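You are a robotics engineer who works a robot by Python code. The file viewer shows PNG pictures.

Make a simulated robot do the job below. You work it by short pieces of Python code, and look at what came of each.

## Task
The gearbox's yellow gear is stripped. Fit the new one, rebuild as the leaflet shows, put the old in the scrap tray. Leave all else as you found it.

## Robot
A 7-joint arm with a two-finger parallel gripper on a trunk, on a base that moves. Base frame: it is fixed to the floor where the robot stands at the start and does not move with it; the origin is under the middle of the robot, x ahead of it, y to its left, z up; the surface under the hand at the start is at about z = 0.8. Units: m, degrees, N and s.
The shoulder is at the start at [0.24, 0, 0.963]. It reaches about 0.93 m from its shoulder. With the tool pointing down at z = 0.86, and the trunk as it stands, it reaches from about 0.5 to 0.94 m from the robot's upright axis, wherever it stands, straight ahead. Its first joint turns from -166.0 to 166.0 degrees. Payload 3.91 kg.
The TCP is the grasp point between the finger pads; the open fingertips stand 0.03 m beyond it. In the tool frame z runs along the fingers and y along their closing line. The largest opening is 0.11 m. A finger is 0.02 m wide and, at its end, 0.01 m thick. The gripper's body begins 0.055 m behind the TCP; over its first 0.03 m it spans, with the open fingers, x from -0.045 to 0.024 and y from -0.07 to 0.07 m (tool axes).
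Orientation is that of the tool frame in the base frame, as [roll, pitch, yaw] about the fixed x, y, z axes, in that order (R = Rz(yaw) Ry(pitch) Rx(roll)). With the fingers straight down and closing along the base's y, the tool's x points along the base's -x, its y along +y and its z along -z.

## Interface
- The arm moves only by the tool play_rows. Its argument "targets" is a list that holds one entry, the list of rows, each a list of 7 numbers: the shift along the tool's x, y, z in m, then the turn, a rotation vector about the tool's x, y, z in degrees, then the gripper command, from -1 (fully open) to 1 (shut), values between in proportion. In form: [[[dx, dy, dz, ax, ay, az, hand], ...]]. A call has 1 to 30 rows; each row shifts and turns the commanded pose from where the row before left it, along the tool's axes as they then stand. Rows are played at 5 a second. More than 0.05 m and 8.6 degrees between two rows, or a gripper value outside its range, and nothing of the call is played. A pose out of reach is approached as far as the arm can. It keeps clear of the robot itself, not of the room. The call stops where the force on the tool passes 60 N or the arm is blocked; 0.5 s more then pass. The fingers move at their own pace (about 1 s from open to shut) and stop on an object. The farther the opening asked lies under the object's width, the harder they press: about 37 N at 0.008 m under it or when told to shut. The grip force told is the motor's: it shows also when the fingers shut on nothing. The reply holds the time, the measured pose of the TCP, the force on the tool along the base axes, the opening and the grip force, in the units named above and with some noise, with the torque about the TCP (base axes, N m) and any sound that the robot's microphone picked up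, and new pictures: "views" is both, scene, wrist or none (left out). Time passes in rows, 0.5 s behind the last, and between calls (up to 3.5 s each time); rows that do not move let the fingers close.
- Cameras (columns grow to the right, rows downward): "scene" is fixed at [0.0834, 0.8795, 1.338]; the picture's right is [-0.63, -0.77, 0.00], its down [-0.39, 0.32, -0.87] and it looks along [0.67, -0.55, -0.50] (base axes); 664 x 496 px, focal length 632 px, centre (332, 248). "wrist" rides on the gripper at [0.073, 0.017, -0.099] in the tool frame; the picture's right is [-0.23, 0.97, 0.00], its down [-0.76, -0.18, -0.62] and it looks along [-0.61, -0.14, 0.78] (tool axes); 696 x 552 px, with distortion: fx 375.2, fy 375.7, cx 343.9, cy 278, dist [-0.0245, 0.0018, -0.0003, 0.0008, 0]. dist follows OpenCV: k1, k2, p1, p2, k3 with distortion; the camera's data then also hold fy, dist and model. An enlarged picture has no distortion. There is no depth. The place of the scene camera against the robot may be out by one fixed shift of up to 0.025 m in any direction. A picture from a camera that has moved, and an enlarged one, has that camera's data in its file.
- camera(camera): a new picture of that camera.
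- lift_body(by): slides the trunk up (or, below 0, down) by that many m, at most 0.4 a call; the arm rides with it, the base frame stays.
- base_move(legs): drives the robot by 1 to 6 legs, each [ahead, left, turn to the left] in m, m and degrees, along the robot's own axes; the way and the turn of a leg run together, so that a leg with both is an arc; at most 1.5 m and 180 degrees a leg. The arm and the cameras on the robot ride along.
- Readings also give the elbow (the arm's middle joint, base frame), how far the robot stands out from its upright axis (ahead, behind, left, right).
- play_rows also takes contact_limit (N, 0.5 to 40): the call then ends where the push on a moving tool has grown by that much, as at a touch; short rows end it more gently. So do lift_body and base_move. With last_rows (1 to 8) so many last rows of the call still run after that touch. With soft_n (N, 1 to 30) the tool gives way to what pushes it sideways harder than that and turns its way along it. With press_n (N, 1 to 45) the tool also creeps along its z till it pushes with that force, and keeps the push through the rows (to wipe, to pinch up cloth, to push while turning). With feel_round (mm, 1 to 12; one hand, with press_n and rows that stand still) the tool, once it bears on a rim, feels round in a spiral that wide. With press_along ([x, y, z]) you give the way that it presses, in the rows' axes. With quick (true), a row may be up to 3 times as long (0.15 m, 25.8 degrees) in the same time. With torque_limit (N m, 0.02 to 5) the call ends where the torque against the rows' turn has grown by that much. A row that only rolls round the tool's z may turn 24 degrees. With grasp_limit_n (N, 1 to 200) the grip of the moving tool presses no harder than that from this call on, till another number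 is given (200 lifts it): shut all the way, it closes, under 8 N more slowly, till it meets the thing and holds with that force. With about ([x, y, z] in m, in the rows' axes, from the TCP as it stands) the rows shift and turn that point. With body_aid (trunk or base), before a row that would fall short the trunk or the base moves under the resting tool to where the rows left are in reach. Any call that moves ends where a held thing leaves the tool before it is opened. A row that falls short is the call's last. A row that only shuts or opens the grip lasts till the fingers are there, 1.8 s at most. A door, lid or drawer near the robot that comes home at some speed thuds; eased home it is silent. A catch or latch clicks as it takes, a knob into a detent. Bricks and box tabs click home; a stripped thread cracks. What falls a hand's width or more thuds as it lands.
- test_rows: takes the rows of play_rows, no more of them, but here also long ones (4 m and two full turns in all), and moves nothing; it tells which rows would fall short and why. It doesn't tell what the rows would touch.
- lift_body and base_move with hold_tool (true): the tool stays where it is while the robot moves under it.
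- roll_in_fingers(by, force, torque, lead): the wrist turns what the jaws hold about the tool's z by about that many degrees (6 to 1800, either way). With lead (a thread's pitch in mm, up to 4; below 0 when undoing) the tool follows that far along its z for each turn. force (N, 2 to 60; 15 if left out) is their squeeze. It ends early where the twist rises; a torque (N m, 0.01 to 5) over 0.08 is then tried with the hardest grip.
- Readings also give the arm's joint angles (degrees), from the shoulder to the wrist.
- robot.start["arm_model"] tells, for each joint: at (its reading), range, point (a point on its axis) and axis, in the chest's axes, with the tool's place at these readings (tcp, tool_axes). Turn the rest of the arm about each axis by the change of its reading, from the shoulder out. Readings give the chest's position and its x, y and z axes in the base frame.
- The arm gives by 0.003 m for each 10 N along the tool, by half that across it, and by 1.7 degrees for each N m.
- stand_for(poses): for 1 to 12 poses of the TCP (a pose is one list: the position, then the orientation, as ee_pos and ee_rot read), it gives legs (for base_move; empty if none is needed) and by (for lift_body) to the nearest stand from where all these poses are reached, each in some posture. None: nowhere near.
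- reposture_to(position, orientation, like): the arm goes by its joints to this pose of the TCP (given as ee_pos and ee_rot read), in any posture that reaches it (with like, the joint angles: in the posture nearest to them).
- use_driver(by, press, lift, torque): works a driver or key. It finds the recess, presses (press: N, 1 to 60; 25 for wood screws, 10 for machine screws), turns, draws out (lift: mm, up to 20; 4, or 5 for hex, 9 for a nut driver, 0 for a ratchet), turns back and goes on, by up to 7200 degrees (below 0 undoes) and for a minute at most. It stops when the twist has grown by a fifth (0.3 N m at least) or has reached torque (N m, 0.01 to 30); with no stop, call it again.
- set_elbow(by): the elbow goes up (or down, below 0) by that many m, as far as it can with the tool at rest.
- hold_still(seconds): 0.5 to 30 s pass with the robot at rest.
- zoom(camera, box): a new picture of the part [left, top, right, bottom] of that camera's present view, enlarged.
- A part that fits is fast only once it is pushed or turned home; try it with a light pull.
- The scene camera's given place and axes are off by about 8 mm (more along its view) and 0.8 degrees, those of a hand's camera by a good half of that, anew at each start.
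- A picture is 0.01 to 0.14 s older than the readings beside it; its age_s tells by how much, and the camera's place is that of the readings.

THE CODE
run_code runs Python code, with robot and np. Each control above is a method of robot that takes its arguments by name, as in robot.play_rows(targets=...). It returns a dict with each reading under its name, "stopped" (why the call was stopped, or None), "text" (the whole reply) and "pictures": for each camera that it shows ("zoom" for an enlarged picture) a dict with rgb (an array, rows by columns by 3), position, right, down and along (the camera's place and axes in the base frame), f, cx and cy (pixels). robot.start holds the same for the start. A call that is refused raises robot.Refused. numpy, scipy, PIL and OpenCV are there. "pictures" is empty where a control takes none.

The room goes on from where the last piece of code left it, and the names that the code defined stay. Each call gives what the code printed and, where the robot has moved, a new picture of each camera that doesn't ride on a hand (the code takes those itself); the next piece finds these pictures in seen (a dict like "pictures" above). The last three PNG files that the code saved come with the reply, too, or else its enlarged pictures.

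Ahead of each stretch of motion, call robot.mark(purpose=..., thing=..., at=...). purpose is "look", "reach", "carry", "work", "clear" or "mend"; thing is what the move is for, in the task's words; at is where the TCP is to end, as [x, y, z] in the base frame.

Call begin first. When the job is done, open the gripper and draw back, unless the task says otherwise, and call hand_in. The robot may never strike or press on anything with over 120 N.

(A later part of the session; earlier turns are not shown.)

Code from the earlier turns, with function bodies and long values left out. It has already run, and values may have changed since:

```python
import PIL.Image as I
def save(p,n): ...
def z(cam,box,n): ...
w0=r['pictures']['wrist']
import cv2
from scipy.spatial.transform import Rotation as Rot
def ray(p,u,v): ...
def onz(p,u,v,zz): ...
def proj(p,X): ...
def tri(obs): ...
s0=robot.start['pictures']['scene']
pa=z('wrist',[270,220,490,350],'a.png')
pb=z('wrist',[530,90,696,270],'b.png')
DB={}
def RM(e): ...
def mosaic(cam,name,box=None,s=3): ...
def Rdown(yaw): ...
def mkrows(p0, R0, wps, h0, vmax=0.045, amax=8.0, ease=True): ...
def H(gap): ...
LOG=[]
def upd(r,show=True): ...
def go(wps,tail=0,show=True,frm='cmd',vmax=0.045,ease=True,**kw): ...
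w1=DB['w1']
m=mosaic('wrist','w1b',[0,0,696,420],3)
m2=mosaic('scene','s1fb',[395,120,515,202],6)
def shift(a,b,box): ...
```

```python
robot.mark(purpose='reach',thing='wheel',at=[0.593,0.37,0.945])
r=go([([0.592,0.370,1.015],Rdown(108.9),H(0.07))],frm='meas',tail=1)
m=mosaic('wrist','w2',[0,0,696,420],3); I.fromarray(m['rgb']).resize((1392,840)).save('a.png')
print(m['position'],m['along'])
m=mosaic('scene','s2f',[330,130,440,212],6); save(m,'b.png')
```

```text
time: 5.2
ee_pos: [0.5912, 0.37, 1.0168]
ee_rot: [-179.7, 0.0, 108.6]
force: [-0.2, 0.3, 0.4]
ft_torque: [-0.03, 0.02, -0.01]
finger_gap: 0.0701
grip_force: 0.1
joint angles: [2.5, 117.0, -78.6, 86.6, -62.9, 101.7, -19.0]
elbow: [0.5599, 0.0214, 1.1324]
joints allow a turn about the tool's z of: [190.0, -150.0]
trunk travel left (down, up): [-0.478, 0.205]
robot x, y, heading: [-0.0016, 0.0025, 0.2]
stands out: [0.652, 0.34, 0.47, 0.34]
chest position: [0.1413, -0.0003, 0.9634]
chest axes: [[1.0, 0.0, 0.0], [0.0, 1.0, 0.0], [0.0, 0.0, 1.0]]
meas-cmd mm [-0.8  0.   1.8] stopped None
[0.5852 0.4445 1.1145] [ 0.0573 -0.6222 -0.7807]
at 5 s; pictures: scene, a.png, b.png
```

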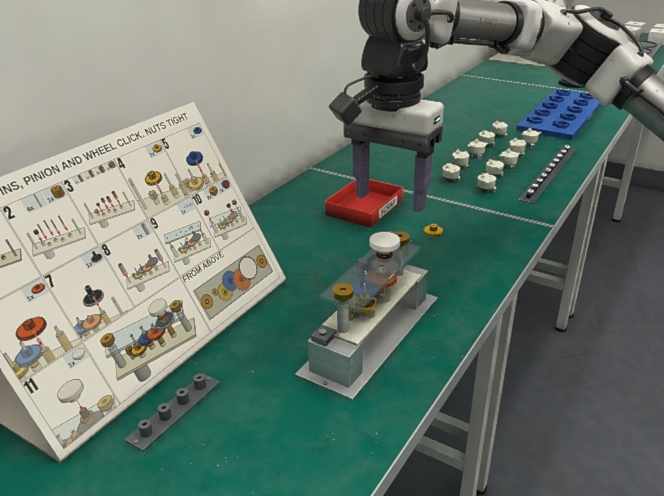

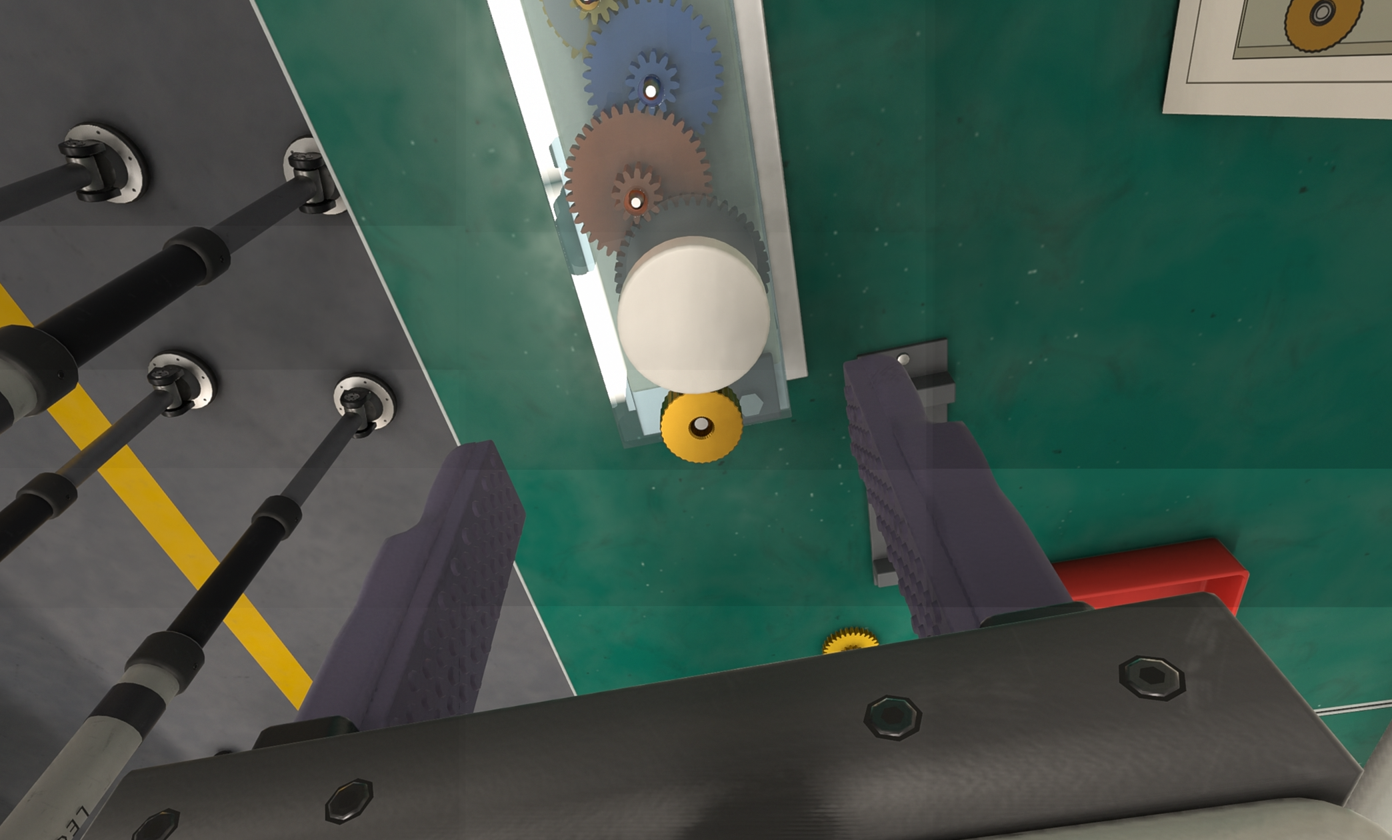

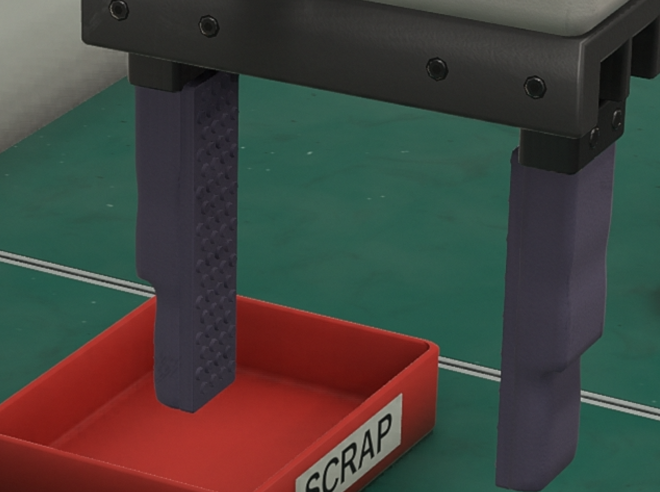

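```python
AM=robot.start['arm_model']
def FK(q):
    R=np.eye(3);t=np.zeros(3)
    for i in range(7):
        ax=np.array(AM['axis'][i]);ax=ax/np.linalg.norm(ax);pt=np.array(AM['point'][i])
        Ri=Rot.from_rotvec(ax*np.radians(q[i]-AM['at'][i])).as_matrix()
        t=t+R@(pt-Ri@pt);R=R@Ri
    return R@np.array(AM['tcp'])+t+np.array([0.14,0,0.963]), R@np.array(AM['tool_axes']).T
for l in [robot.start]+LOG:
    p,R=FK(l['joint angles']); print(p,l['ee_pos'],Rot.from_matrix(R).as_euler('xyz',degrees=True),l['ee_rot'])
rt=np.array([-0.2268,0.974,0]);rt/=np.linalg.norm(rt); al=np.array([-0.607,-0.1412,0.782]); al-=rt*(al@rt); al/=np.linalg.norm(al)
HE0_R=np.stack([rt,np.cross(al,rt),al],1); HE0_t=np.array([0.073,0.017,-0.099])
def setcam(p,Rc,tc): p['position']=tc;p['right'],p['down'],p['along']=Rc[:,0],Rc[:,1],Rc[:,2]
def getR(p): return Rot.from_matrix(np.stack([p['right'],p['down'],p['along']],1)).as_matrix()
for n in('w0','w1b','w2'):
    p=DB[n];R=RM(p['er']);setcam(p,R@HE0_R,p['ee']+R@HE0_t)
def rect(p,zz,x0=0.45,x1=0.95,y0=-0.05,y1=0.6,res=0.0005):
    xs=np.arange(x1,x0,-res);ys=np.arange(y1,y0,-res)
    X=np.stack(list(np.meshgrid(xs,ys,indexing='ij'))+[np.full((len(xs),len(ys)),zz)],-1)
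    uv=proj(p,X).astype(np.float32); return cv2.remap(p['rgb'],uv[...,0],uv[...,1],cv2.INTER_LINEAR)
ims=[rect(DB[n],0.79) for n in('w0','w1b','w2','s0')]
I.fromarray(np.vstack([np.hstack(ims[:2]),np.hstack(ims[2:])])).resize((1950,1500)).save('a.png')
```

```text
[0.5095 0.2218 1.0266] [0.5092, 0.2217, 1.0257] [-179.9744    0.0298 -179.9809] [-179.9, 0.0, 180.0]
[0.5509 0.3003 1.0257] [0.552, 0.2997, 1.0246] [-179.9915    0.1273  143.1667] [-179.9, 0.1, 143.1]
[0.5507 0.3001 1.026 ] [0.552, 0.2998, 1.0246] [179.8758   0.074  143.1942] [179.9, 0.1, 143.2]
[0.5508 0.3001 1.0256] [0.552, 0.2997, 1.0245] [179.9138  -0.0184 143.2942] [179.9, 0.1, 143.3]
[0.5507 0.3001 1.026 ] [0.552, 0.2997, 1.0245] [179.876    0.0742 143.2942] [179.9, 0.1, 143.3]
[0.5917 0.3697 1.0162] [0.5912, 0.37, 1.0168] [-179.7942   -0.0644  108.6892] [-179.7, 0.0, 108.6]
at 5 s; pictures: a.png
```

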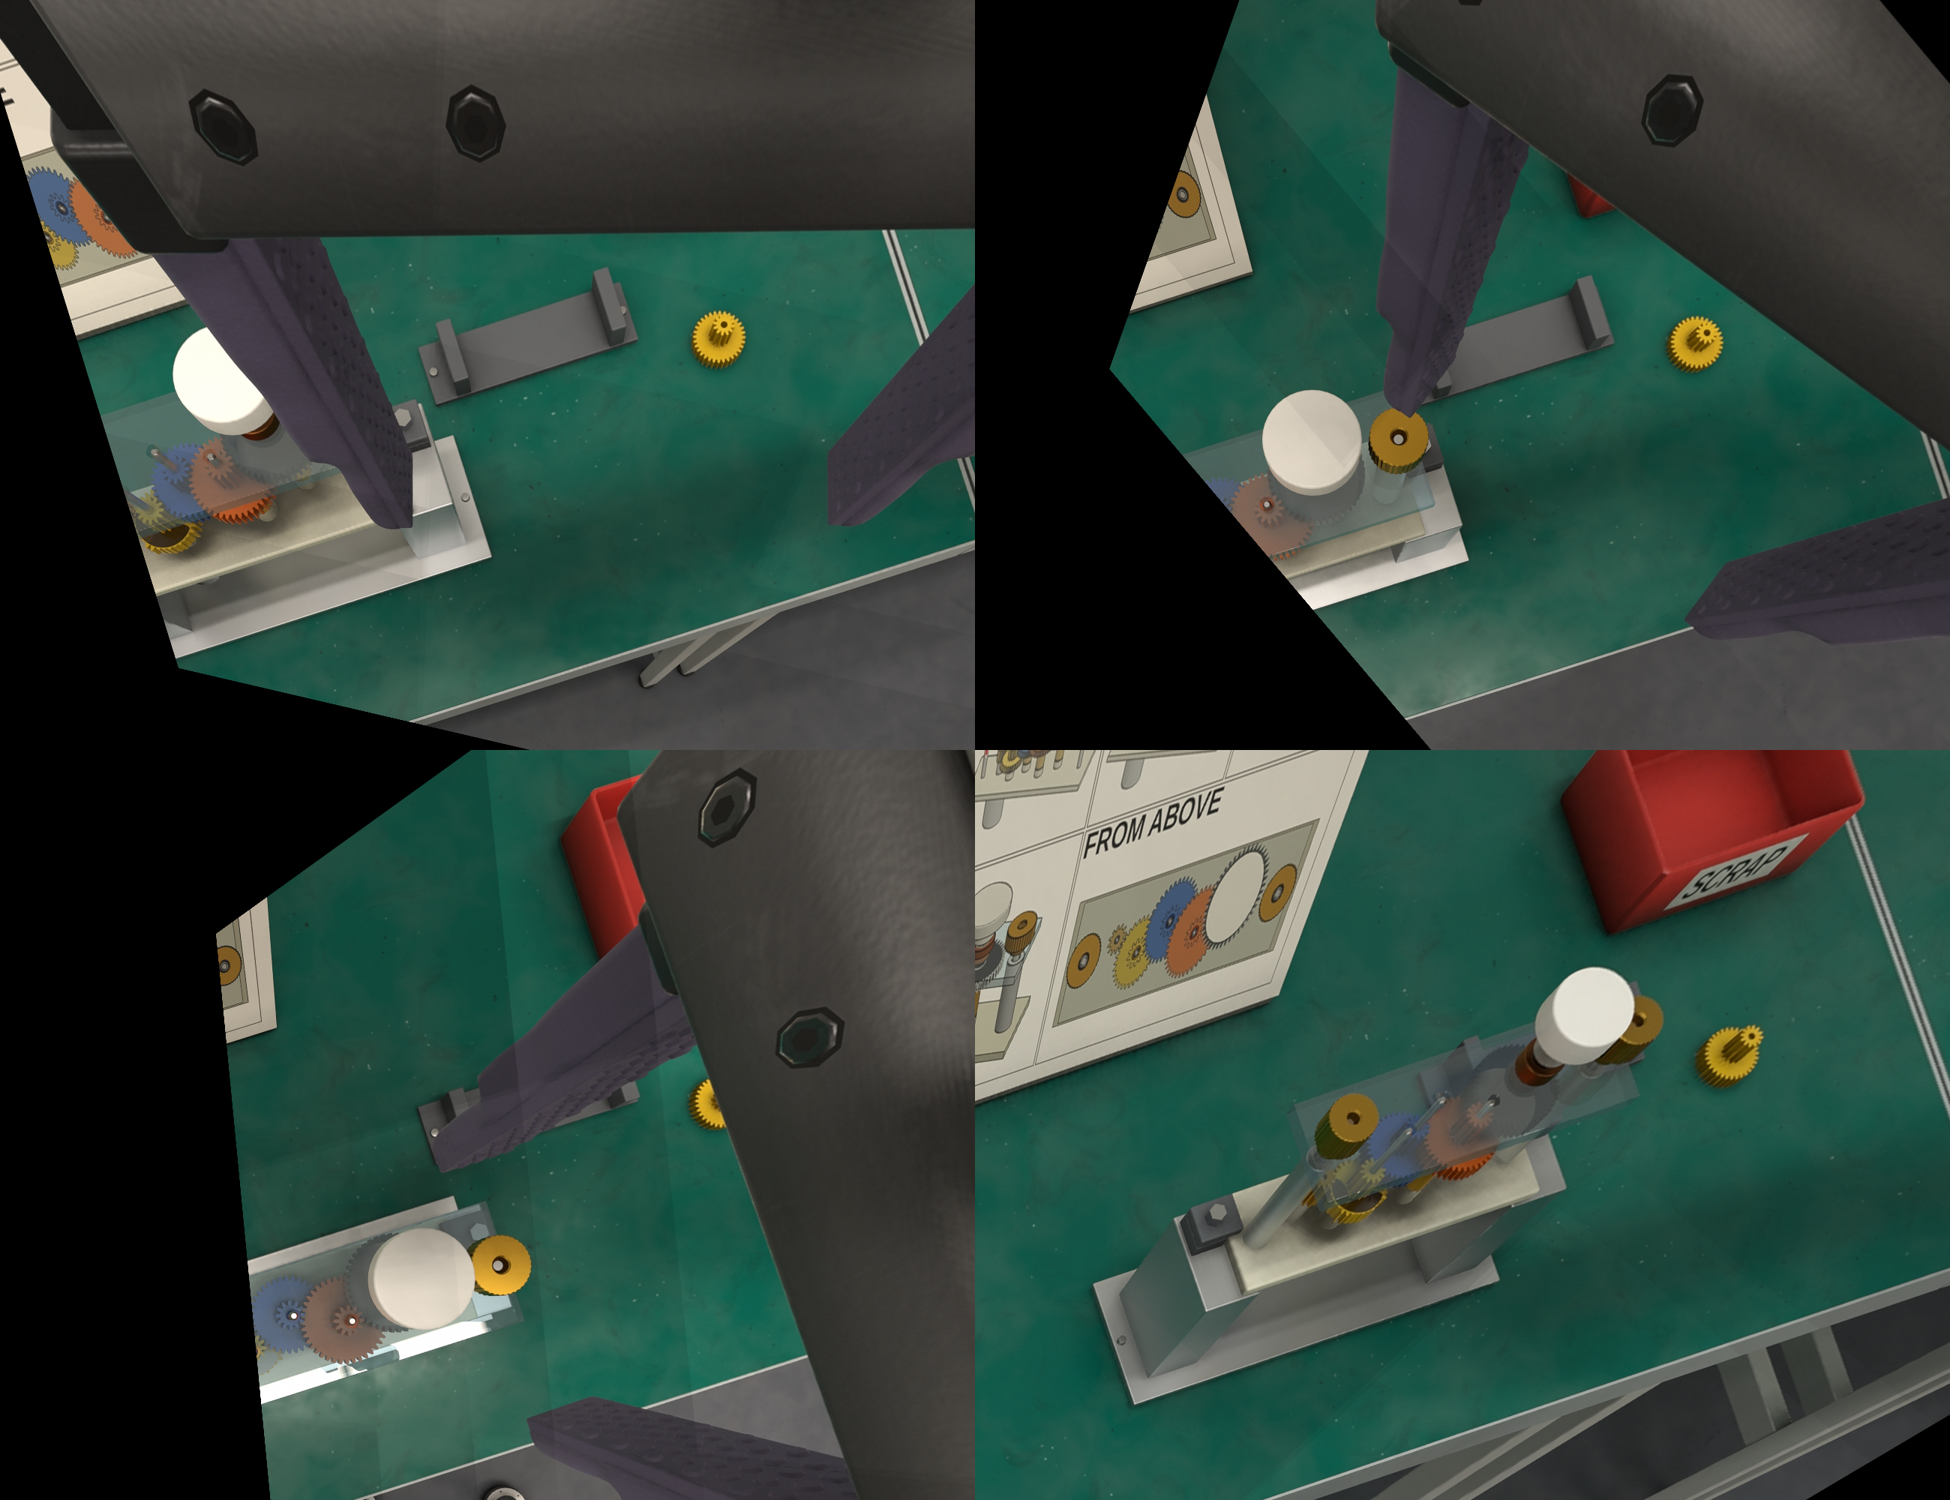

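```python
from PIL import ImageDraw
def crops(items,half=24,mag=5,cols=6,fn='a.png'):
    S=2*half*mag; rows=int(np.ceil(len(items)/cols)); out=I.new('RGB',(S*cols,S*rows))
    for i,(lab,n,u,v) in enumerate(items):
        M=np.array([[mag,0,S/2-mag*u],[0,mag,S/2-mag*v]],float)
        im=I.fromarray(cv2.warpAffine(DB[n]['rgb'],M,(S,S),flags=cv2.INTER_CUBIC)); d=ImageDraw.Draw(im)
        c=S//2
        for a,b in((4,14),(-14,-4)): d.line([c+a,c,c+b,c],fill='red'); d.line([c,c+a,c,c+b],fill='red')
        d.text((3,3),f'{lab} {n} {u:.1f},{v:.1f}',fill='yellow'); d.rectangle([0,0,S-1,S-1],outline='black')
        out.paste(im,((i%cols)*S,(i//cols)*S))
    out.save(fn)
def conv(pfrom,u,v,n):
    p=DB[n]; return (u+.5-pfrom['cx'])/pfrom['f']*p['f']+p['cx'],(v+.5-pfrom['cy'])/pfrom['f']*p['f']+p['cy']
k=1.5
OBS=[('new','w0',*conv(pa,104,353,'w0')),('new','w1b',710.5*k-2,638*k),('new','s0g',862.5,62),
('pin3','w0',*conv(pb,428,297,'w0')),('pin3','w1b',995.5*k-2,71*k+2),('pin3','w2',636*k,203*k),('pin3','s0g',549,310),
('pin2','w0',*conv(pb,553,280,'w0')),('pin2','w2',651*k,91*k),('pin2','s0g',455,347),
('pin1','w0',*conv(pb,670,189,'w0')),('pin1','s0g',445,408),
('studR','w1b',891*k-2,319.5*k+1),('studR','w2',701*k,424*k),
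('rb','w0',*conv(pa,610,199,'w0')),('rb','w2',903*k,359*k),
('leaf','w1b',1220*k-2,314*k+1),('leaf','w2',1163*k,113*k),('leaf','s0',743,514),
('lnut','w1b',1377*k-2,308*k+1),('lnut','w2',1323*k,12*k),('lnut','s0',646.5,444.5),
('hex','w0',*conv(pa,669,114,'w0')),('hex','w2',751*k,404.5*k),
('blk','w1b',735*k-2,310*k+1),('blk','s0g',827,335),('blk','w0',*proj(DB['w0'],[0.95-502*0.0005/0.75,0.6-453*0.0005/.75,0.79])),
('H1','w2',155*k,826*k),('H2','w2',349*k,801*k),('H3','w2',892.5*k,718*k),('H4','w2',1152*k,678*k),
('H1','s1fb',627,32),('H2','s1fb',525,35),('H3','s1fb',273,44),('H4','s1fb',169,47),
('H1','s2f',535,87),('H2','s2f',437,69),('H3','s2f',209,26),('H4','s2f',119,9)]
crops(OBS,half=24,mag=5,cols=8)
```

```text
at 5 s; pictures: a.png
```

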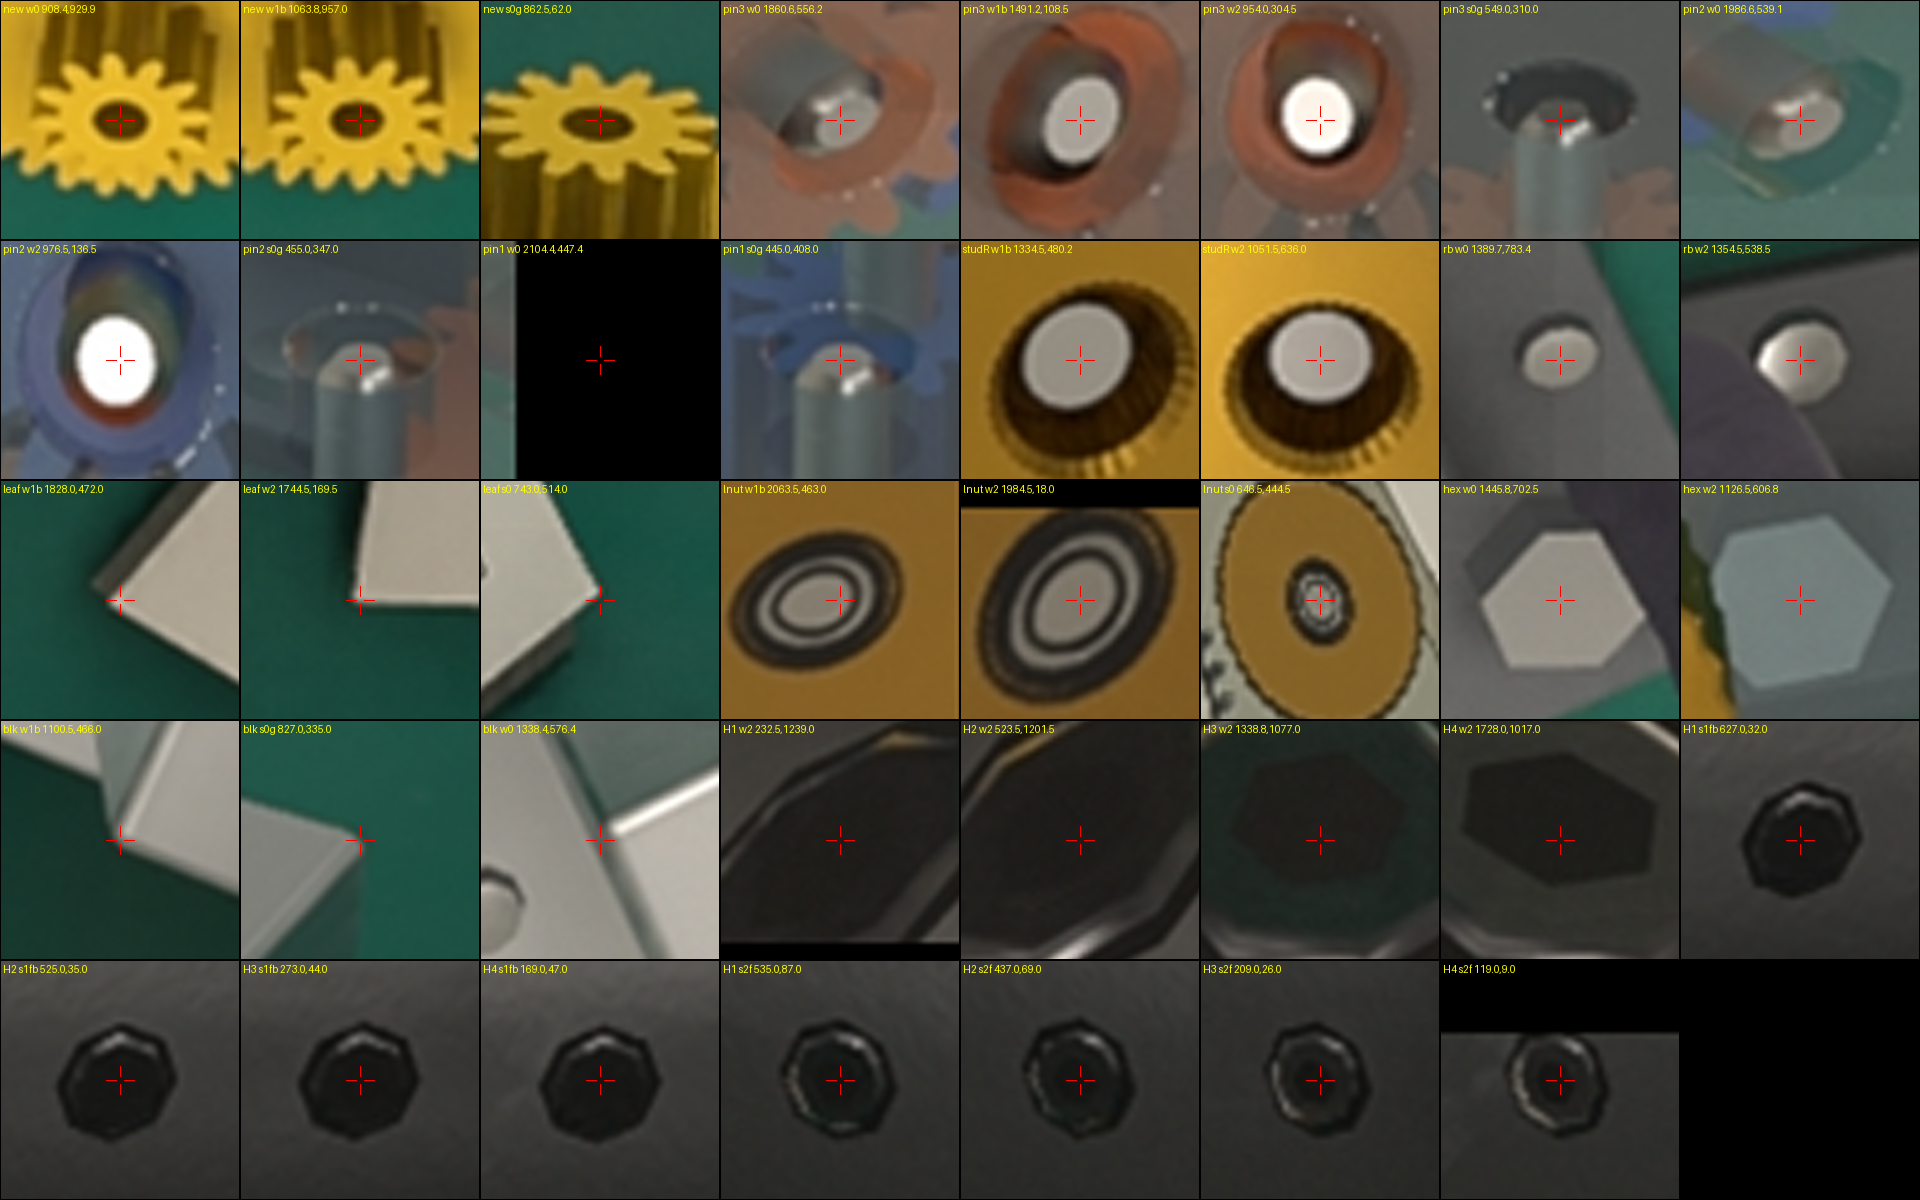

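```python
from scipy.optimize import least_squares
cor=[(0,0),(-.6,-.2),(-.5,.6),(1.3,0),(.4,0),(-.6,-.5),(-.2,-1.2),(1.5,0),(-.8,.2),(.3,-.5),(1.5,0),(.4,-.6),(-.7,-.8),(.2,-.7),(0,-.4),(.5,.4),(-2.8,0),(-.8,.7),(0,-1.3),(-5,.4),(-1,.4),(0,.3),(.5,-.2),(-1.3,.4)]
OB=[(l,n,u+c[0],v+c[1]) for (l,n,u,v),c in zip(OBS,cor)]+[o for o in OBS if o[0][0]=='H']
def fuse(ls):
    ps=[];Rs=[]
    for l in ls:
        p,R=FK(l['joint angles']); p=p+np.array([0,0,-(l['trunk travel left (down, up)'][0]+0.478)])
        ps.append(0.75*p+0.25*np.array(l['ee_pos'])); Rs+= [R,RM(l['ee_rot'])]
    return np.mean(ps,0),Rot.from_matrix(Rs).mean().as_matrix()
POSE={'P0':fuse([robot.start]),'P1':fuse(LOG[2:4]),'P2':fuse(LOG[4:5])}
for n,P in dict(w0='P0',w1b='P1',w2='P2',s0='P0',s0g='P0',s1fb='P1',s2f='P2').items(): DB[n]['P']=P
SC0_R=getR(s0); SC0_t=np.array(s0['position'],float)
CAL=dict(he=np.zeros(6),sc=np.zeros(6),zt=0.79,dp={},pts={})
def rv(v): return Rot.from_rotvec(v).as_matrix()
def toolpose(P,C=None):
    C=C or CAL; d=C['dp'].get(P,np.zeros(6)); p,R=POSE[P]; return p+d[:3],rv(d[3:])@R
def campose(n,C=None):
    C=C or CAL; v=DB[n]
    if v['cam']=='scene': return SC0_R@rv(C['sc'][3:]),SC0_t+C['sc'][:3]
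    p,R=toolpose(v['P'],C); return R@HE0_R@rv(C['he'][3:]),p+R@(HE0_t+C['he'][:3])
def applycal():
    for n,v in DB.items():
        if 'P' in v: setcam(v,*campose(n))
MATCH={}; HPRI=[]
def BA(verbose=True):
    applycal()
    labs=sorted({o[0] for o in OB}); Ps=sorted({DB[o[1]]['P'] for o in OB if DB[o[1]]['cam']=='wrist' or o[0][0]=='H'}|{DB[n]['P'] for k in MATCH for n in k if DB[n]['cam']=='wrist'})
    for l in labs:
        if l not in CAL['pts']:
            if l[0]=='H': CAL['pts'][l]=np.array([0.02,{'1':-.05,'2':-.025,'3':.025,'4':.05}.get(l[1],0),-0.06])
            else: CAL['pts'][l]=tri([(DB[n],u,v) for a,n,u,v in OB if a==l])[0]
    x0=np.concatenate([CAL['he'],CAL['sc'],[CAL['zt']]]+[CAL['dp'].get(P,np.zeros(6)) for P in Ps]+[CAL['pts'][l] for l in labs])
    def un(x):
        o=13+6*len(Ps)
        return dict(he=x[:6],sc=x[6:12],zt=x[12],dp={P:x[13+6*i:19+6*i] for i,P in enumerate(Ps)},pts={l:x[o+3*i:o+3*i+3] for i,l in enumerate(labs)})
    names={o[1] for o in OB}|{n for k in MATCH for n in k}
    def res(x,parts=False):
        C=un(x); cp={n:campose(n,C) for n in names}; tp={P:toolpose(P,C) for P in Ps}
        r1=[]
        for l,n,u,v in OB:
            X=C['pts'][l]; V_=DB[n]; sg=0.7
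            if l[0]=='H':
                p,R=tp[V_['P']]; X=p+R@X
                if V_['cam']=='wrist': sg=4
            Rc,tc=cp[n]; c=Rc.T@(X-tc); r1.append([(V_['cx']+V_['f']*c[0]/c[2]-u)/sg,(V_['cy']+V_['f']*c[1]/c[2]-v)/sg])
        r2=[]
        for (a,b),(ua,ub) in MATCH.items():
            Xs=[]
            for n,uv in((a,ua),(b,ub)):
                V_=DB[n];Rc,tc=cp[n]; d=np.c_[(uv[:,0]-V_['cx'])/V_['f'],(uv[:,1]-V_['cy'])/V_['f'],np.ones(len(uv))]@Rc.T
                Xs.append(tc[:2]+d[:,:2]*((C['zt']-tc[2])/d[:,2:3]))
            r2.append(((Xs[0]-Xs[1])/0.0002).ravel())
        r3=[C['he'][:3]/0.004,C['he'][3:]/0.008,C['sc'][:3]/0.02,C['sc'][3:]/0.015]+[np.r_[C['dp'][P][:3]/0.0004,C['dp'][P][3:]/0.0012] for P in Ps]+[f(C) for f in HPRI]
        if parts: return np.array(r1),r2,r3
        return np.concatenate([np.ravel(r1)]+r2+r3)
    s=least_squares(res,x0,loss='soft_l1',f_scale=2.0,x_scale=0.001)
    C=un(s.x); CAL.update(he=C['he'],sc=C['sc'],zt=C['zt']); CAL['dp'].update(C['dp']); CAL['pts'].update(C['pts']); applycal()
    sd=np.sqrt(np.diag(np.linalg.pinv(s.jac.T@s.jac)))
    if verbose:
        r1,r2,r3=res(s.x,True)
        print('he',C['he']*1000,'sd',sd[:6]*1000);print('sc',C['sc']*1000,'zt',C['zt'],sd[12])
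        for P in Ps: print(P,C['dp'][P]*1000)
        print('pts rms',np.sqrt((r1**2).mean()),[(OB[i][:2],r1[i].round(1)) for i in range(len(OB)) if np.abs(r1[i]).max()>2.5])
        print({k:(len(r)//2,round(float(np.median(np.abs(r))),2)) for k,r in zip(MATCH,r2)})
BA()
for l,X in CAL['pts'].items(): print(l,X)
EXT=dict(x0=0.35,x1=0.98,y0=-0.05,y1=0.80)
def hp(n,res):
    im=rect(DB[n],CAL['zt'],res=res,**EXT).astype(np.float32)
    b=cv2.medianBlur(im.astype(np.uint8),2*int(0.002/res)+1).astype(np.float32)
    mask=((b[...,1]>b[...,0]*1.25+8)&(b[...,1]>b[...,2]*1.05)&(b[...,2]>b[...,0])).astype(np.uint8)
    mask=cv2.erode(mask,np.ones((int(0.006/res),)*2,np.uint8))
    g=np.log(im.mean(2)+10); g=cv2.GaussianBlur(g,(0,0),0.0005/res)-cv2.GaussianBlur(g,(0,0),0.002/res)
    return g,mask
def match(pairs,res=0.0003,ph=0.010,sr=0.003,thr=0.62):
    names={n for k in pairs for n in k}; G={n:hp(n,res) for n in names}; h=int(ph/res); s=int(sr/res)
    for a,b in pairs:
        (ga,ma),(gb,mb)=G[a],G[b]; ok=cv2.erode(ma&mb,np.ones((2*h+1,)*2,np.uint8)); A=[];B=[]
        for i in range(h+s,ga.shape[0]-h-s,int(h*1.3)):
            for j in range(h+s,ga.shape[1]-h-s,int(h*1.3)):
                if not ok[i,j]: continue
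                c=cv2.matchTemplate(gb[i-h-s:i+h+s+1,j-h-s:j+h+s+1],ga[i-h:i+h+1,j-h:j+h+1],cv2.TM_CCOEFF_NORMED)
                _,mx,_,(x,y)=cv2.minMaxLoc(c)
                if mx<thr or not(0<x<2*s and 0<y<2*s): continue
                dx=(c[y,x-1]-c[y,x+1])/(2*(c[y,x-1]-2*mx+c[y,x+1])); dy=(c[y-1,x]-c[y+1,x])/(2*(c[y-1,x]-2*mx+c[y+1,x]))
                A.append([EXT['x1']-i*res,EXT['y1']-j*res,CAL['zt']]); B.append([EXT['x1']-(i+y+dy-s)*res,EXT['y1']-(j+x+dx-s)*res,CAL['zt']])
        if len(A)>=3:
            MATCH[(a,b)]=(proj(DB[a],np.array(A)),proj(DB[b],np.array(B)))
        print(a,b,len(A),'of',int(ok.sum()/(h*1.3)**2),np.median(np.array(B)-np.array(A),0)*1000 if A else '')
import itertools
prs=list(itertools.combinations(['w0','w1b','w2','s0'],2))
match(prs,sr=0.005); BA(); match(prs,sr=0.0015); BA()
for l,X in CAL['pts'].items(): print(l,X)
```

```text
he [ 2.2382  1.1405 -0.0482 -5.5953 10.6228  2.1197] sd [2.6874 1.5227 3.9238 2.574  4.3472 5.3981]
sc [-8.33    9.4057  2.1732 -3.6802 -0.5944 16.0034] zt 0.8660706033204506 2.7685967080745048e-15
P0 [ 0.1606  0.0146 -0.0517  0.2806  0.1728 -0.2338]
P1 [-0.3851  0.058  -0.0409 -0.1676  0.0644 -0.2698]
P2 [ 0.1986 -0.0764  0.0922 -0.2718 -0.1314  0.6028]
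pts rms 0.3066372547610703 []
{}
H1 [ 0.0217 -0.0467 -0.0584]
H2 [ 0.0219 -0.0261 -0.0585]
H3 [ 0.0221  0.0242 -0.0583]
H4 [ 0.0222  0.0449 -0.0584]
hex [0.6236 0.3173 0.8609]
leaf [0.7647 0.4185 0.8006]
lnut [0.7773 0.452  0.8395]
new [0.7182 0.1297 0.8107]
pin1 [0.5639 0.4367 0.8999]
pin2 [0.5801 0.4192 0.8999]
pin3 [0.578  0.3934 0.9   ]
rb [0.6974 0.3153 0.8   ]
studR [0.602  0.3355 0.9118]
w0 w1b 1 of 78 [0.8265 3.943  0.    ]
w0 w2 0 of 37 
w0 s0 1 of 130 [-4.4706 -3.54    0.    ]
w1b w2 1 of 107 [ 4.4648 -0.9664  0.    ]
w1b s0 0 of 163 
w2 s0 0 of 140 
he [ 2.2382  1.1405 -0.0482 -5.5953 10.6228  2.1197] sd [2.6874 1.5227 3.9238 2.574  4.3472 5.3981]
sc [-8.33    9.4057  2.1732 -3.6802 -0.5944 16.0034] zt -2.6804402337517383 6.367757942758589e-15
P0 [ 0.1606  0.0146 -0.0517  0.2806  0.1728 -0.2338]
P1 [-0.3851  0.058  -0.0409 -0.1676  0.0644 -0.2698]
P2 [ 0.1986 -0.0764  0.0922 -0.2718 -0.1314  0.6028]
pts rms 0.3066372523694899 []
{}
w0 w1b 0 of 0 
w0 w2 0 of 0 
w0 s0 0 of 0 
w1b w2 0 of 10 
w1b s0 0 of 0 
w2 s0 0 of 0 
code15:59: RuntimeWarning: invalid value encountered in sqrt
  sd=np.sqrt(np.diag(np.linalg.pinv(s.jac.T@s.jac)))
he [ 2.2382  1.1405 -0.0482 -5.5953 10.6228  2.1197] sd [2.6874 1.5227 3.9238 2.574  4.3472 5.3981]
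sc [-8.33    9.4057  2.1732 -3.6802 -0.5944 16.0034] zt -1.5903593688477322 nan
P0 [ 0.1606  0.0146 -0.0517  0.2806  0.1728 -0.2338]
P1 [-0.3851  0.058  -0.0409 -0.1676  0.0644 -0.2698]
P2 [ 0.1986 -0.0764  0.0922 -0.2718 -0.1314  0.6028]
pts rms 0.30663725392788393 []
{}
H1 [ 0.0217 -0.0467 -0.0584]
H2 [ 0.0219 -0.0261 -0.0585]
H3 [ 0.0221  0.0242 -0.0583]
H4 [ 0.0222  0.0449 -0.0584]
hex [0.6236 0.3173 0.8609]
leaf [0.7647 0.4185 0.8006]
lnut [0.7773 0.452  0.8395]
new [0.7182 0.1297 0.8107]
pin1 [0.5639 0.4367 0.8999]
pin2 [0.5801 0.4192 0.8999]
pin3 [0.578  0.3934 0.9   ]
rb [0.6974 0.3153 0.8   ]
studR [0.602  0.3355 0.9118]
at 5 s; pictures: none, as the robot has not moved
```

```python
CAL['zt']=0.796; HPRI[:]=[lambda C: np.array([(C['zt']-0.798)/0.01])]
match(prs,sr=0.005); BA(); match(prs,sr=0.0015); BA()
for l,X in CAL['pts'].items(): print(l,X)
I.fromarray(DB['w2']['rgb'][480:1000,560:1500]).resize((1880,1040),I.BICUBIC).point(lambda v:min(255,int(v*1.7))).save('a.png')
```

```text
w0 w1b 161 of 207 [-0.1382 -0.3352  0.    ]
w0 w2 125 of 167 [-0.1522  0.1429  0.    ]
w0 s0 171 of 274 [-0.141 -0.373  0.   ]
w1b w2 144 of 198 [-0.0067  0.3689  0.    ]
w1b s0 159 of 263 [-0.0911  0.2074  0.    ]
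w2 s0 177 of 307 [ 0.0087 -0.1422  0.    ]
he [-25.1555   1.2669   1.8402  -5.2978   9.5622   5.0215] sd [6.3105 1.4902 4.0723 0.7674 4.5602 5.6509]
sc [ 68.9935 -74.1163 -26.9953  -5.5821   1.7451  18.7711] zt 0.8357889250129311 0.010256746268213938
P0 [ 0.6606 -0.1297 -0.1147  0.9386  0.8333 -0.0372]
P1 [-2.6046  1.2888 -0.627  -0.558   0.3703 -0.6522]
P2 [ 0.2534 -0.7259  0.8662 -0.8759 -0.2235  0.7111]
pts rms 0.4402288276764637 []
{('w0', 'w1b'): (161, 0.18), ('w0', 'w2'): (125, 0.18), ('w0', 's0'): (171, 0.22), ('w1b', 'w2'): (144, 0.18), ('w1b', 's0'): (159, 0.22), ('w2', 's0'): (177, 0.27)}
w0 w1b 131 of 144 [-0.0086  0.0008  0.    ]
w0 w2 93 of 114 [-0.0129 -0.0047  0.    ]
w0 s0 144 of 193 [-0.0088  0.0005  0.    ]
w1b w2 105 of 137 [ 0.0034 -0.0089  0.    ]
w1b s0 132 of 180 [-0.0047  0.0091  0.    ]
w2 s0 146 of 222 [0.0009 0.0085 0.    ]
he [-11.449    1.2372   1.5027  -5.1258  10.0251   4.4041] sd [3.8839 1.5041 3.9068 0.7617 4.3861 5.4314]
sc [ 32.3112 -33.3912 -12.837   -5.6852   1.1538  18.393 ] zt 0.8154919187816446 0.006797233777841413
P0 [ 0.5289 -0.0894  0.0484  1.0943  0.7492  0.0062]
P1 [-1.2874  0.7436 -0.533  -0.5318  0.334  -0.6918]
P2 [ 0.2382 -0.5364  0.4305 -0.8473 -0.0425  0.7178]
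pts rms 0.43083238733875956 []
{('w0', 'w1b'): (131, 0.23), ('w0', 'w2'): (93, 0.2), ('w0', 's0'): (144, 0.22), ('w1b', 'w2'): (105, 0.15), ('w1b', 's0'): (132, 0.22), ('w2', 's0'): (146, 0.23)}
H1 [ 0.0118 -0.0423 -0.0597]
H2 [ 0.0119 -0.0231 -0.0598]
H3 [ 0.012   0.0238 -0.0597]
H4 [ 0.0121  0.0431 -0.0598]
hex [0.6255 0.3124 0.8764]
leaf [0.7574 0.4067 0.8204]
lnut [0.7692 0.4379 0.8567]
new [0.714  0.1366 0.8286]
pin1 [0.5699 0.4242 0.9133]
pin2 [0.585  0.4077 0.9132]
pin3 [0.583  0.3836 0.9132]
rb [0.6945 0.3104 0.8195]
studR [0.6053 0.3296 0.9242]
at 5 s; pictures: a.png
```

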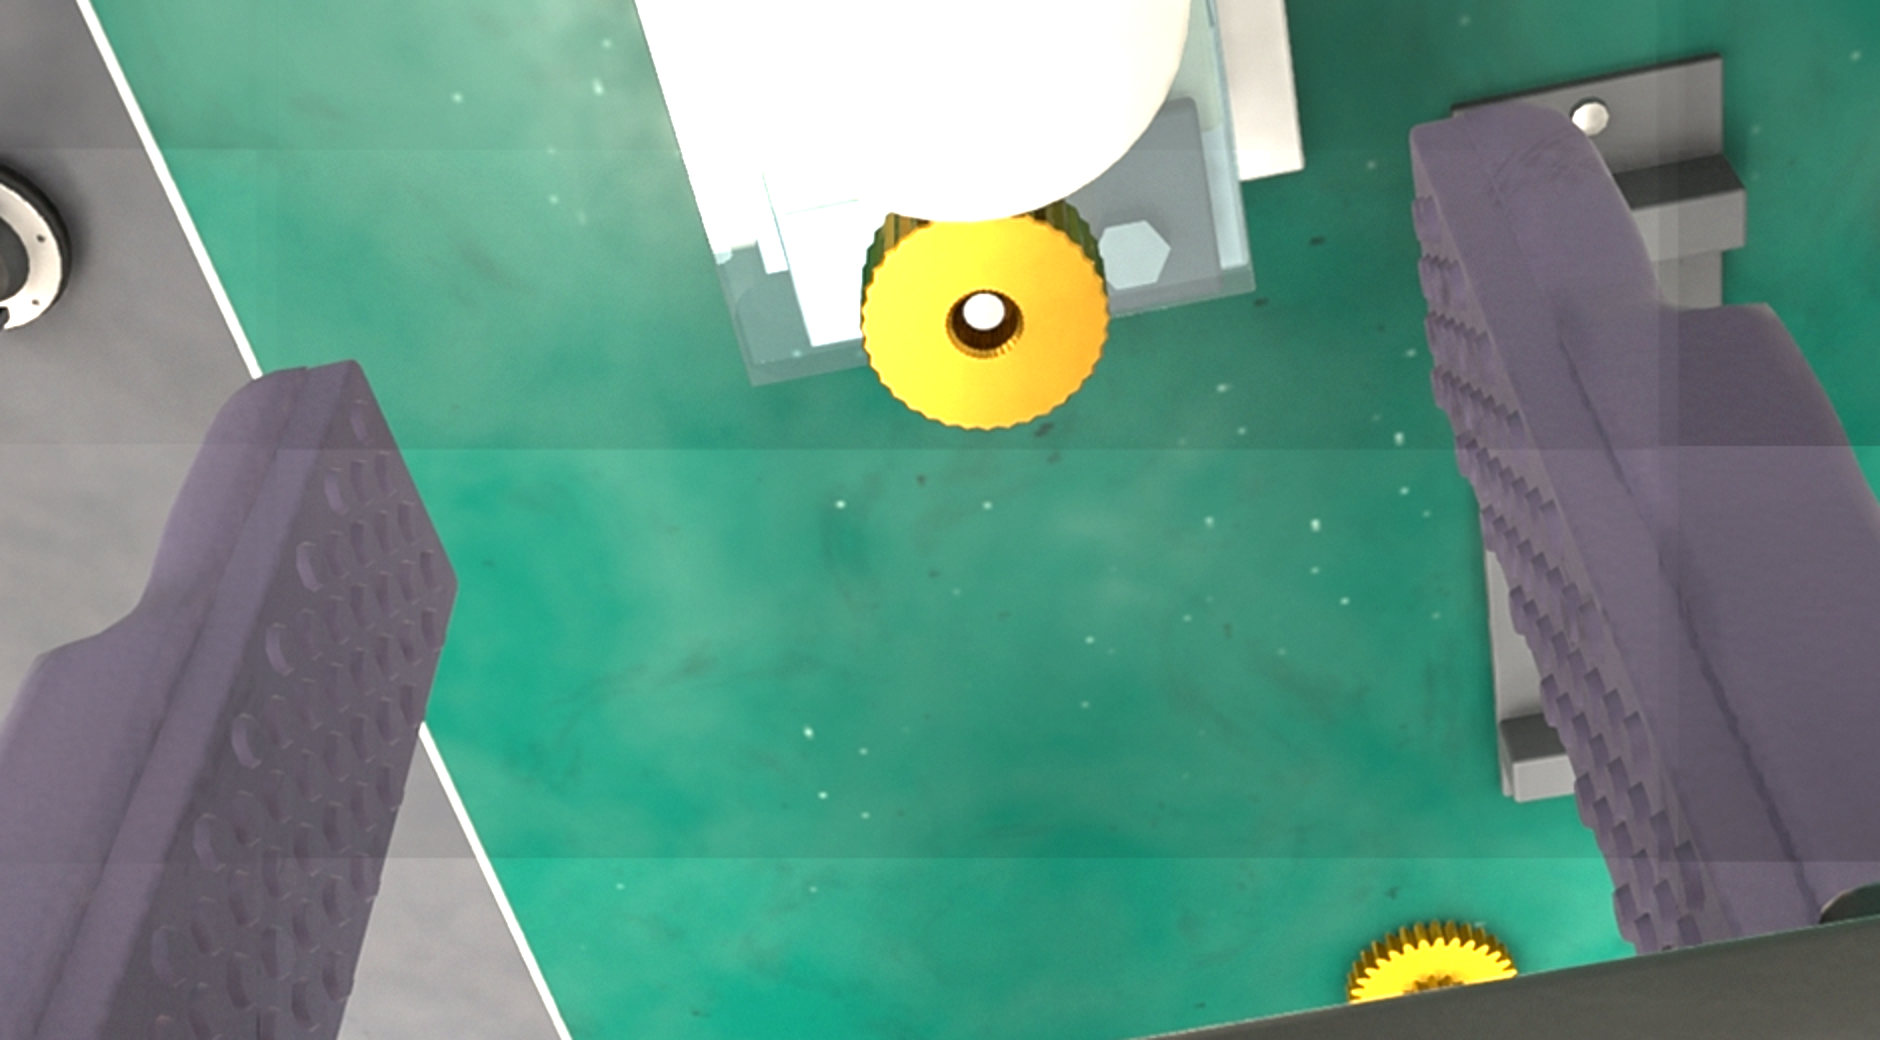

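```python
def und(u,v,n):
    K=np.array([[375.2,0,343.9],[0,375.7,278],[0,0,1.]]);x,y=cv2.undistortPoints(np.array([[[u+.5,v+.5]]],float),K,np.array(w0['dist'],float))[0,0]
    return DB[n]['cx']+DB[n]['f']*x,DB[n]['cy']+DB[n]['f']*y
FO=[('Lf','w0',*und(203,230,'w0')),('Lr','w0',*und(221,266,'w0')),('Rf','w0',*und(475,167,'w0')),
('Lf','w1b',669,675),('Lr','w1b',724.5,783),('Rf','w1b',1344,525),('Lf','w2',737.5,660),('Lr','w2',789,772),('Rf','w2',1265,543.5)]
crops(FO,half=40,mag=5,cols=3)
```

```text
at 5 s; pictures: a.png
```

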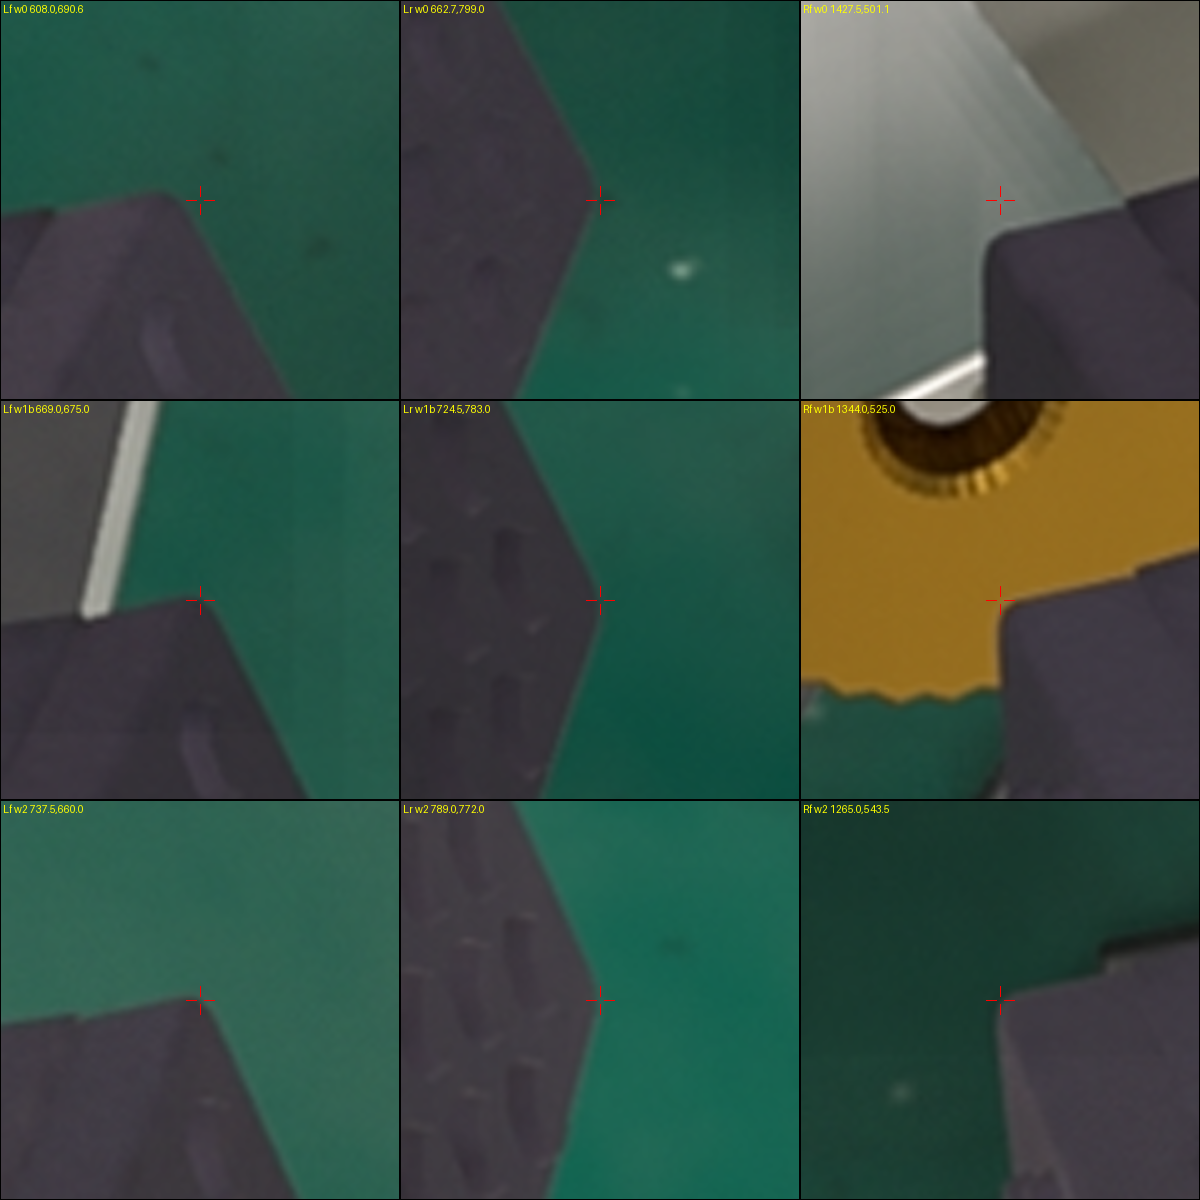

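```python
FO=[(l,n,u+c[0],v+c[1]) for (l,n,u,v),c in zip(FO,[(-5.2,-2.4),(0,-.8),(-3.4,7.6),(.8,-1.6),(.8,.6),(-.2,1.2),(.6,-1.4),(.5,-.8),(-.8,-.6)])]
def BA(verbose=True):
    applycal()
    labs=sorted({o[0] for o in OB}|{'F'}); Ps=sorted({DB[o[1]]['P'] for o in OB if DB[o[1]]['cam']=='wrist' or o[0][0]=='H'}|{DB[n]['P'] for k in MATCH for n in k if DB[n]['cam']=='wrist'})
    for l in labs:
        if l not in CAL['pts']:
            if l=='F': CAL['pts'][l]=np.array([0.009,0.0005,0.03])
            elif l[0]=='H': CAL['pts'][l]=np.array([0.022,{'1':-.046,'2':-.025,'3':.025,'4':.046}.get(l[1],0),-0.0585])
            else: CAL['pts'][l]=tri([(DB[n],u,v) for a,n,u,v in OB if a==l])[0]
    x0=np.concatenate([CAL['he'],CAL['sc'],[CAL['zt']]]+[CAL['dp'].get(P,np.zeros(6)) for P in Ps]+[CAL['pts'][l] for l in labs])
    def un(x):
        o=13+6*len(Ps)
        return dict(he=x[:6],sc=x[6:12],zt=x[12],dp={P:x[13+6*i:19+6*i] for i,P in enumerate(Ps)},pts={l:x[o+3*i:o+3*i+3] for i,l in enumerate(labs)})
    names={o[1] for o in OB}|{n for k in MATCH for n in k}
    def res(x,parts=False):
        C=un(x); cp={n:campose(n,C) for n in names}; tp={P:toolpose(P,C) for P in Ps}
        r1=[]
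        for l,n,u,v in OB:
            X=C['pts'][l]; V_=DB[n]; sg=0.7
            if l[0]=='H':
                p,R=tp[V_['P']]; X=p+R@X
                if V_['cam']=='wrist': sg=4
            Rc,tc=cp[n]; c=Rc.T@(X-tc); r1.append([(V_['cx']+V_['f']*c[0]/c[2]-u)/sg,(V_['cy']+V_['f']*c[1]/c[2]-v)/sg])
        a,e,zt_=C['pts']['F']; Rh=HE0_R@rv(C['he'][3:]); th=HE0_t+C['he'][:3]
        for l,n,u,v in FO:
            V_=DB[n]; X=np.array([a if l[1]=='f' else -a,(V_['gap']/2+e)*(1 if l[0]=='R' else -1),zt_]); c=Rh.T@(X-th)
            r1.append([(V_['cx']+V_['f']*c[0]/c[2]-u),(V_['cy']+V_['f']*c[1]/c[2]-v)])
        r2=[]; nrm=0.54/(SC0_t[2]+C['sc'][2]-C['zt'])
        for (a,b),(ua,ub) in MATCH.items():
            Xs=[]
            for n,uv in((a,ua),(b,ub)):
                V_=DB[n];Rc,tc=cp[n]; d=np.c_[(uv[:,0]-V_['cx'])/V_['f'],(uv[:,1]-V_['cy'])/V_['f'],np.ones(len(uv))]@Rc.T
                Xs.append(tc[:2]+d[:,:2]*((C['zt']-tc[2])/d[:,2:3]))
            r2.append(((Xs[0]-Xs[1])*nrm/0.0002).ravel())
        r3=[C['he'][:3]/0.004,C['he'][3:]/0.008,C['sc'][:3]/0.02,C['sc'][3:]/0.015,[(zt_-0.03)/0.0002]]+[np.r_[C['dp'][P][:3]/0.0004,C['dp'][P][3:]/0.0012] for P in Ps]+[f(C) for f in HPRI]
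        if parts: return np.array(r1),r2,r3
        return np.concatenate([np.ravel(r1)]+r2+r3)
    s=least_squares(res,x0,loss='soft_l1',f_scale=2.0,x_scale=0.001)
    C=un(s.x); CAL.update(he=C['he'],sc=C['sc'],zt=C['zt']); CAL['dp'].update(C['dp']); CAL['pts'].update(C['pts']); applycal()
    sd=np.sqrt(np.diag(np.linalg.pinv(s.jac.T@s.jac)))
    if verbose:
        r1,r2,r3=res(s.x,True); AL=OB+FO
        print('he',C['he']*1000,'sd',sd[:6]*1000);print('sc',C['sc']*1000,'zt',C['zt'],sd[12])
        for P in Ps: print(P,C['dp'][P]*1000)
        print('pts rms',np.sqrt((r1**2).mean()),[(AL[i][:2],r1[i].round(1)) for i in range(len(AL)) if np.abs(r1[i]).max()>2.5])
        print({k:(len(r)//2,round(float(np.median(np.abs(r))),2)) for k,r in zip(MATCH,r2)})
CAL.update(he=np.zeros(6),sc=np.zeros(6),zt=0.796,dp={},pts={})
mir=np.array([1,-1,1])
HPRI[:]=[lambda C:(C['pts']['H1']-mir*C['pts']['H4'])/0.0003,lambda C:(C['pts']['H2']-mir*C['pts']['H3'])/0.0003]
BA()
for l,X in CAL['pts'].items(): print(l,X)
Pt=CAL['pts'];print(np.linalg.norm(Pt['pin1']-Pt['pin2']),np.linalg.norm(Pt['pin3']-Pt['pin2']))
```

```text
he [ 3.2238  2.3819 -5.304  -5.144   7.1574  7.7902] sd [0.4041 0.1516 0.7112 0.7439 0.9368 0.9073]
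sc [-4.247  13.7467  9.0172 -5.672   4.9666 20.6379] zt 0.800003104814118 0.0007789829611404785
P0 [ 0.124  -0.0357  0.3152  1.2373  0.6821  0.0166]
P1 [-0.1507  0.159  -0.3467 -0.4438  0.193  -0.6823]
P2 [ 0.0273 -0.127   0.0214 -0.7676 -0.1566  0.7283]
pts rms 0.4270276675359722 []
{('w0', 'w1b'): (131, 0.24), ('w0', 'w2'): (93, 0.21), ('w0', 's0'): (144, 0.23), ('w1b', 'w2'): (105, 0.16), ('w1b', 's0'): (132, 0.22), ('w2', 's0'): (146, 0.25)}
F [0.0097 0.0006 0.03  ]
H1 [ 0.0231 -0.0458 -0.0637]
H2 [ 0.0231 -0.0252 -0.0638]
H3 [ 0.0231  0.0251 -0.0638]
H4 [ 0.0231  0.0458 -0.0638]
hex [0.6238 0.318  0.8653]
leaf [0.7658 0.4186 0.8053]
lnut [0.7786 0.4521 0.8443]
new [0.7179 0.129  0.8141]
pin1 [0.5646 0.4383 0.9049]
pin2 [0.5808 0.4205 0.9049]
pin3 [0.5785 0.3947 0.9049]
rb [0.6978 0.3156 0.8044]
studR [0.6021 0.3366 0.9167]
0.023984778376333983 0.025939165802836426
at 5 s; pictures: none, as the robot has not moved
```

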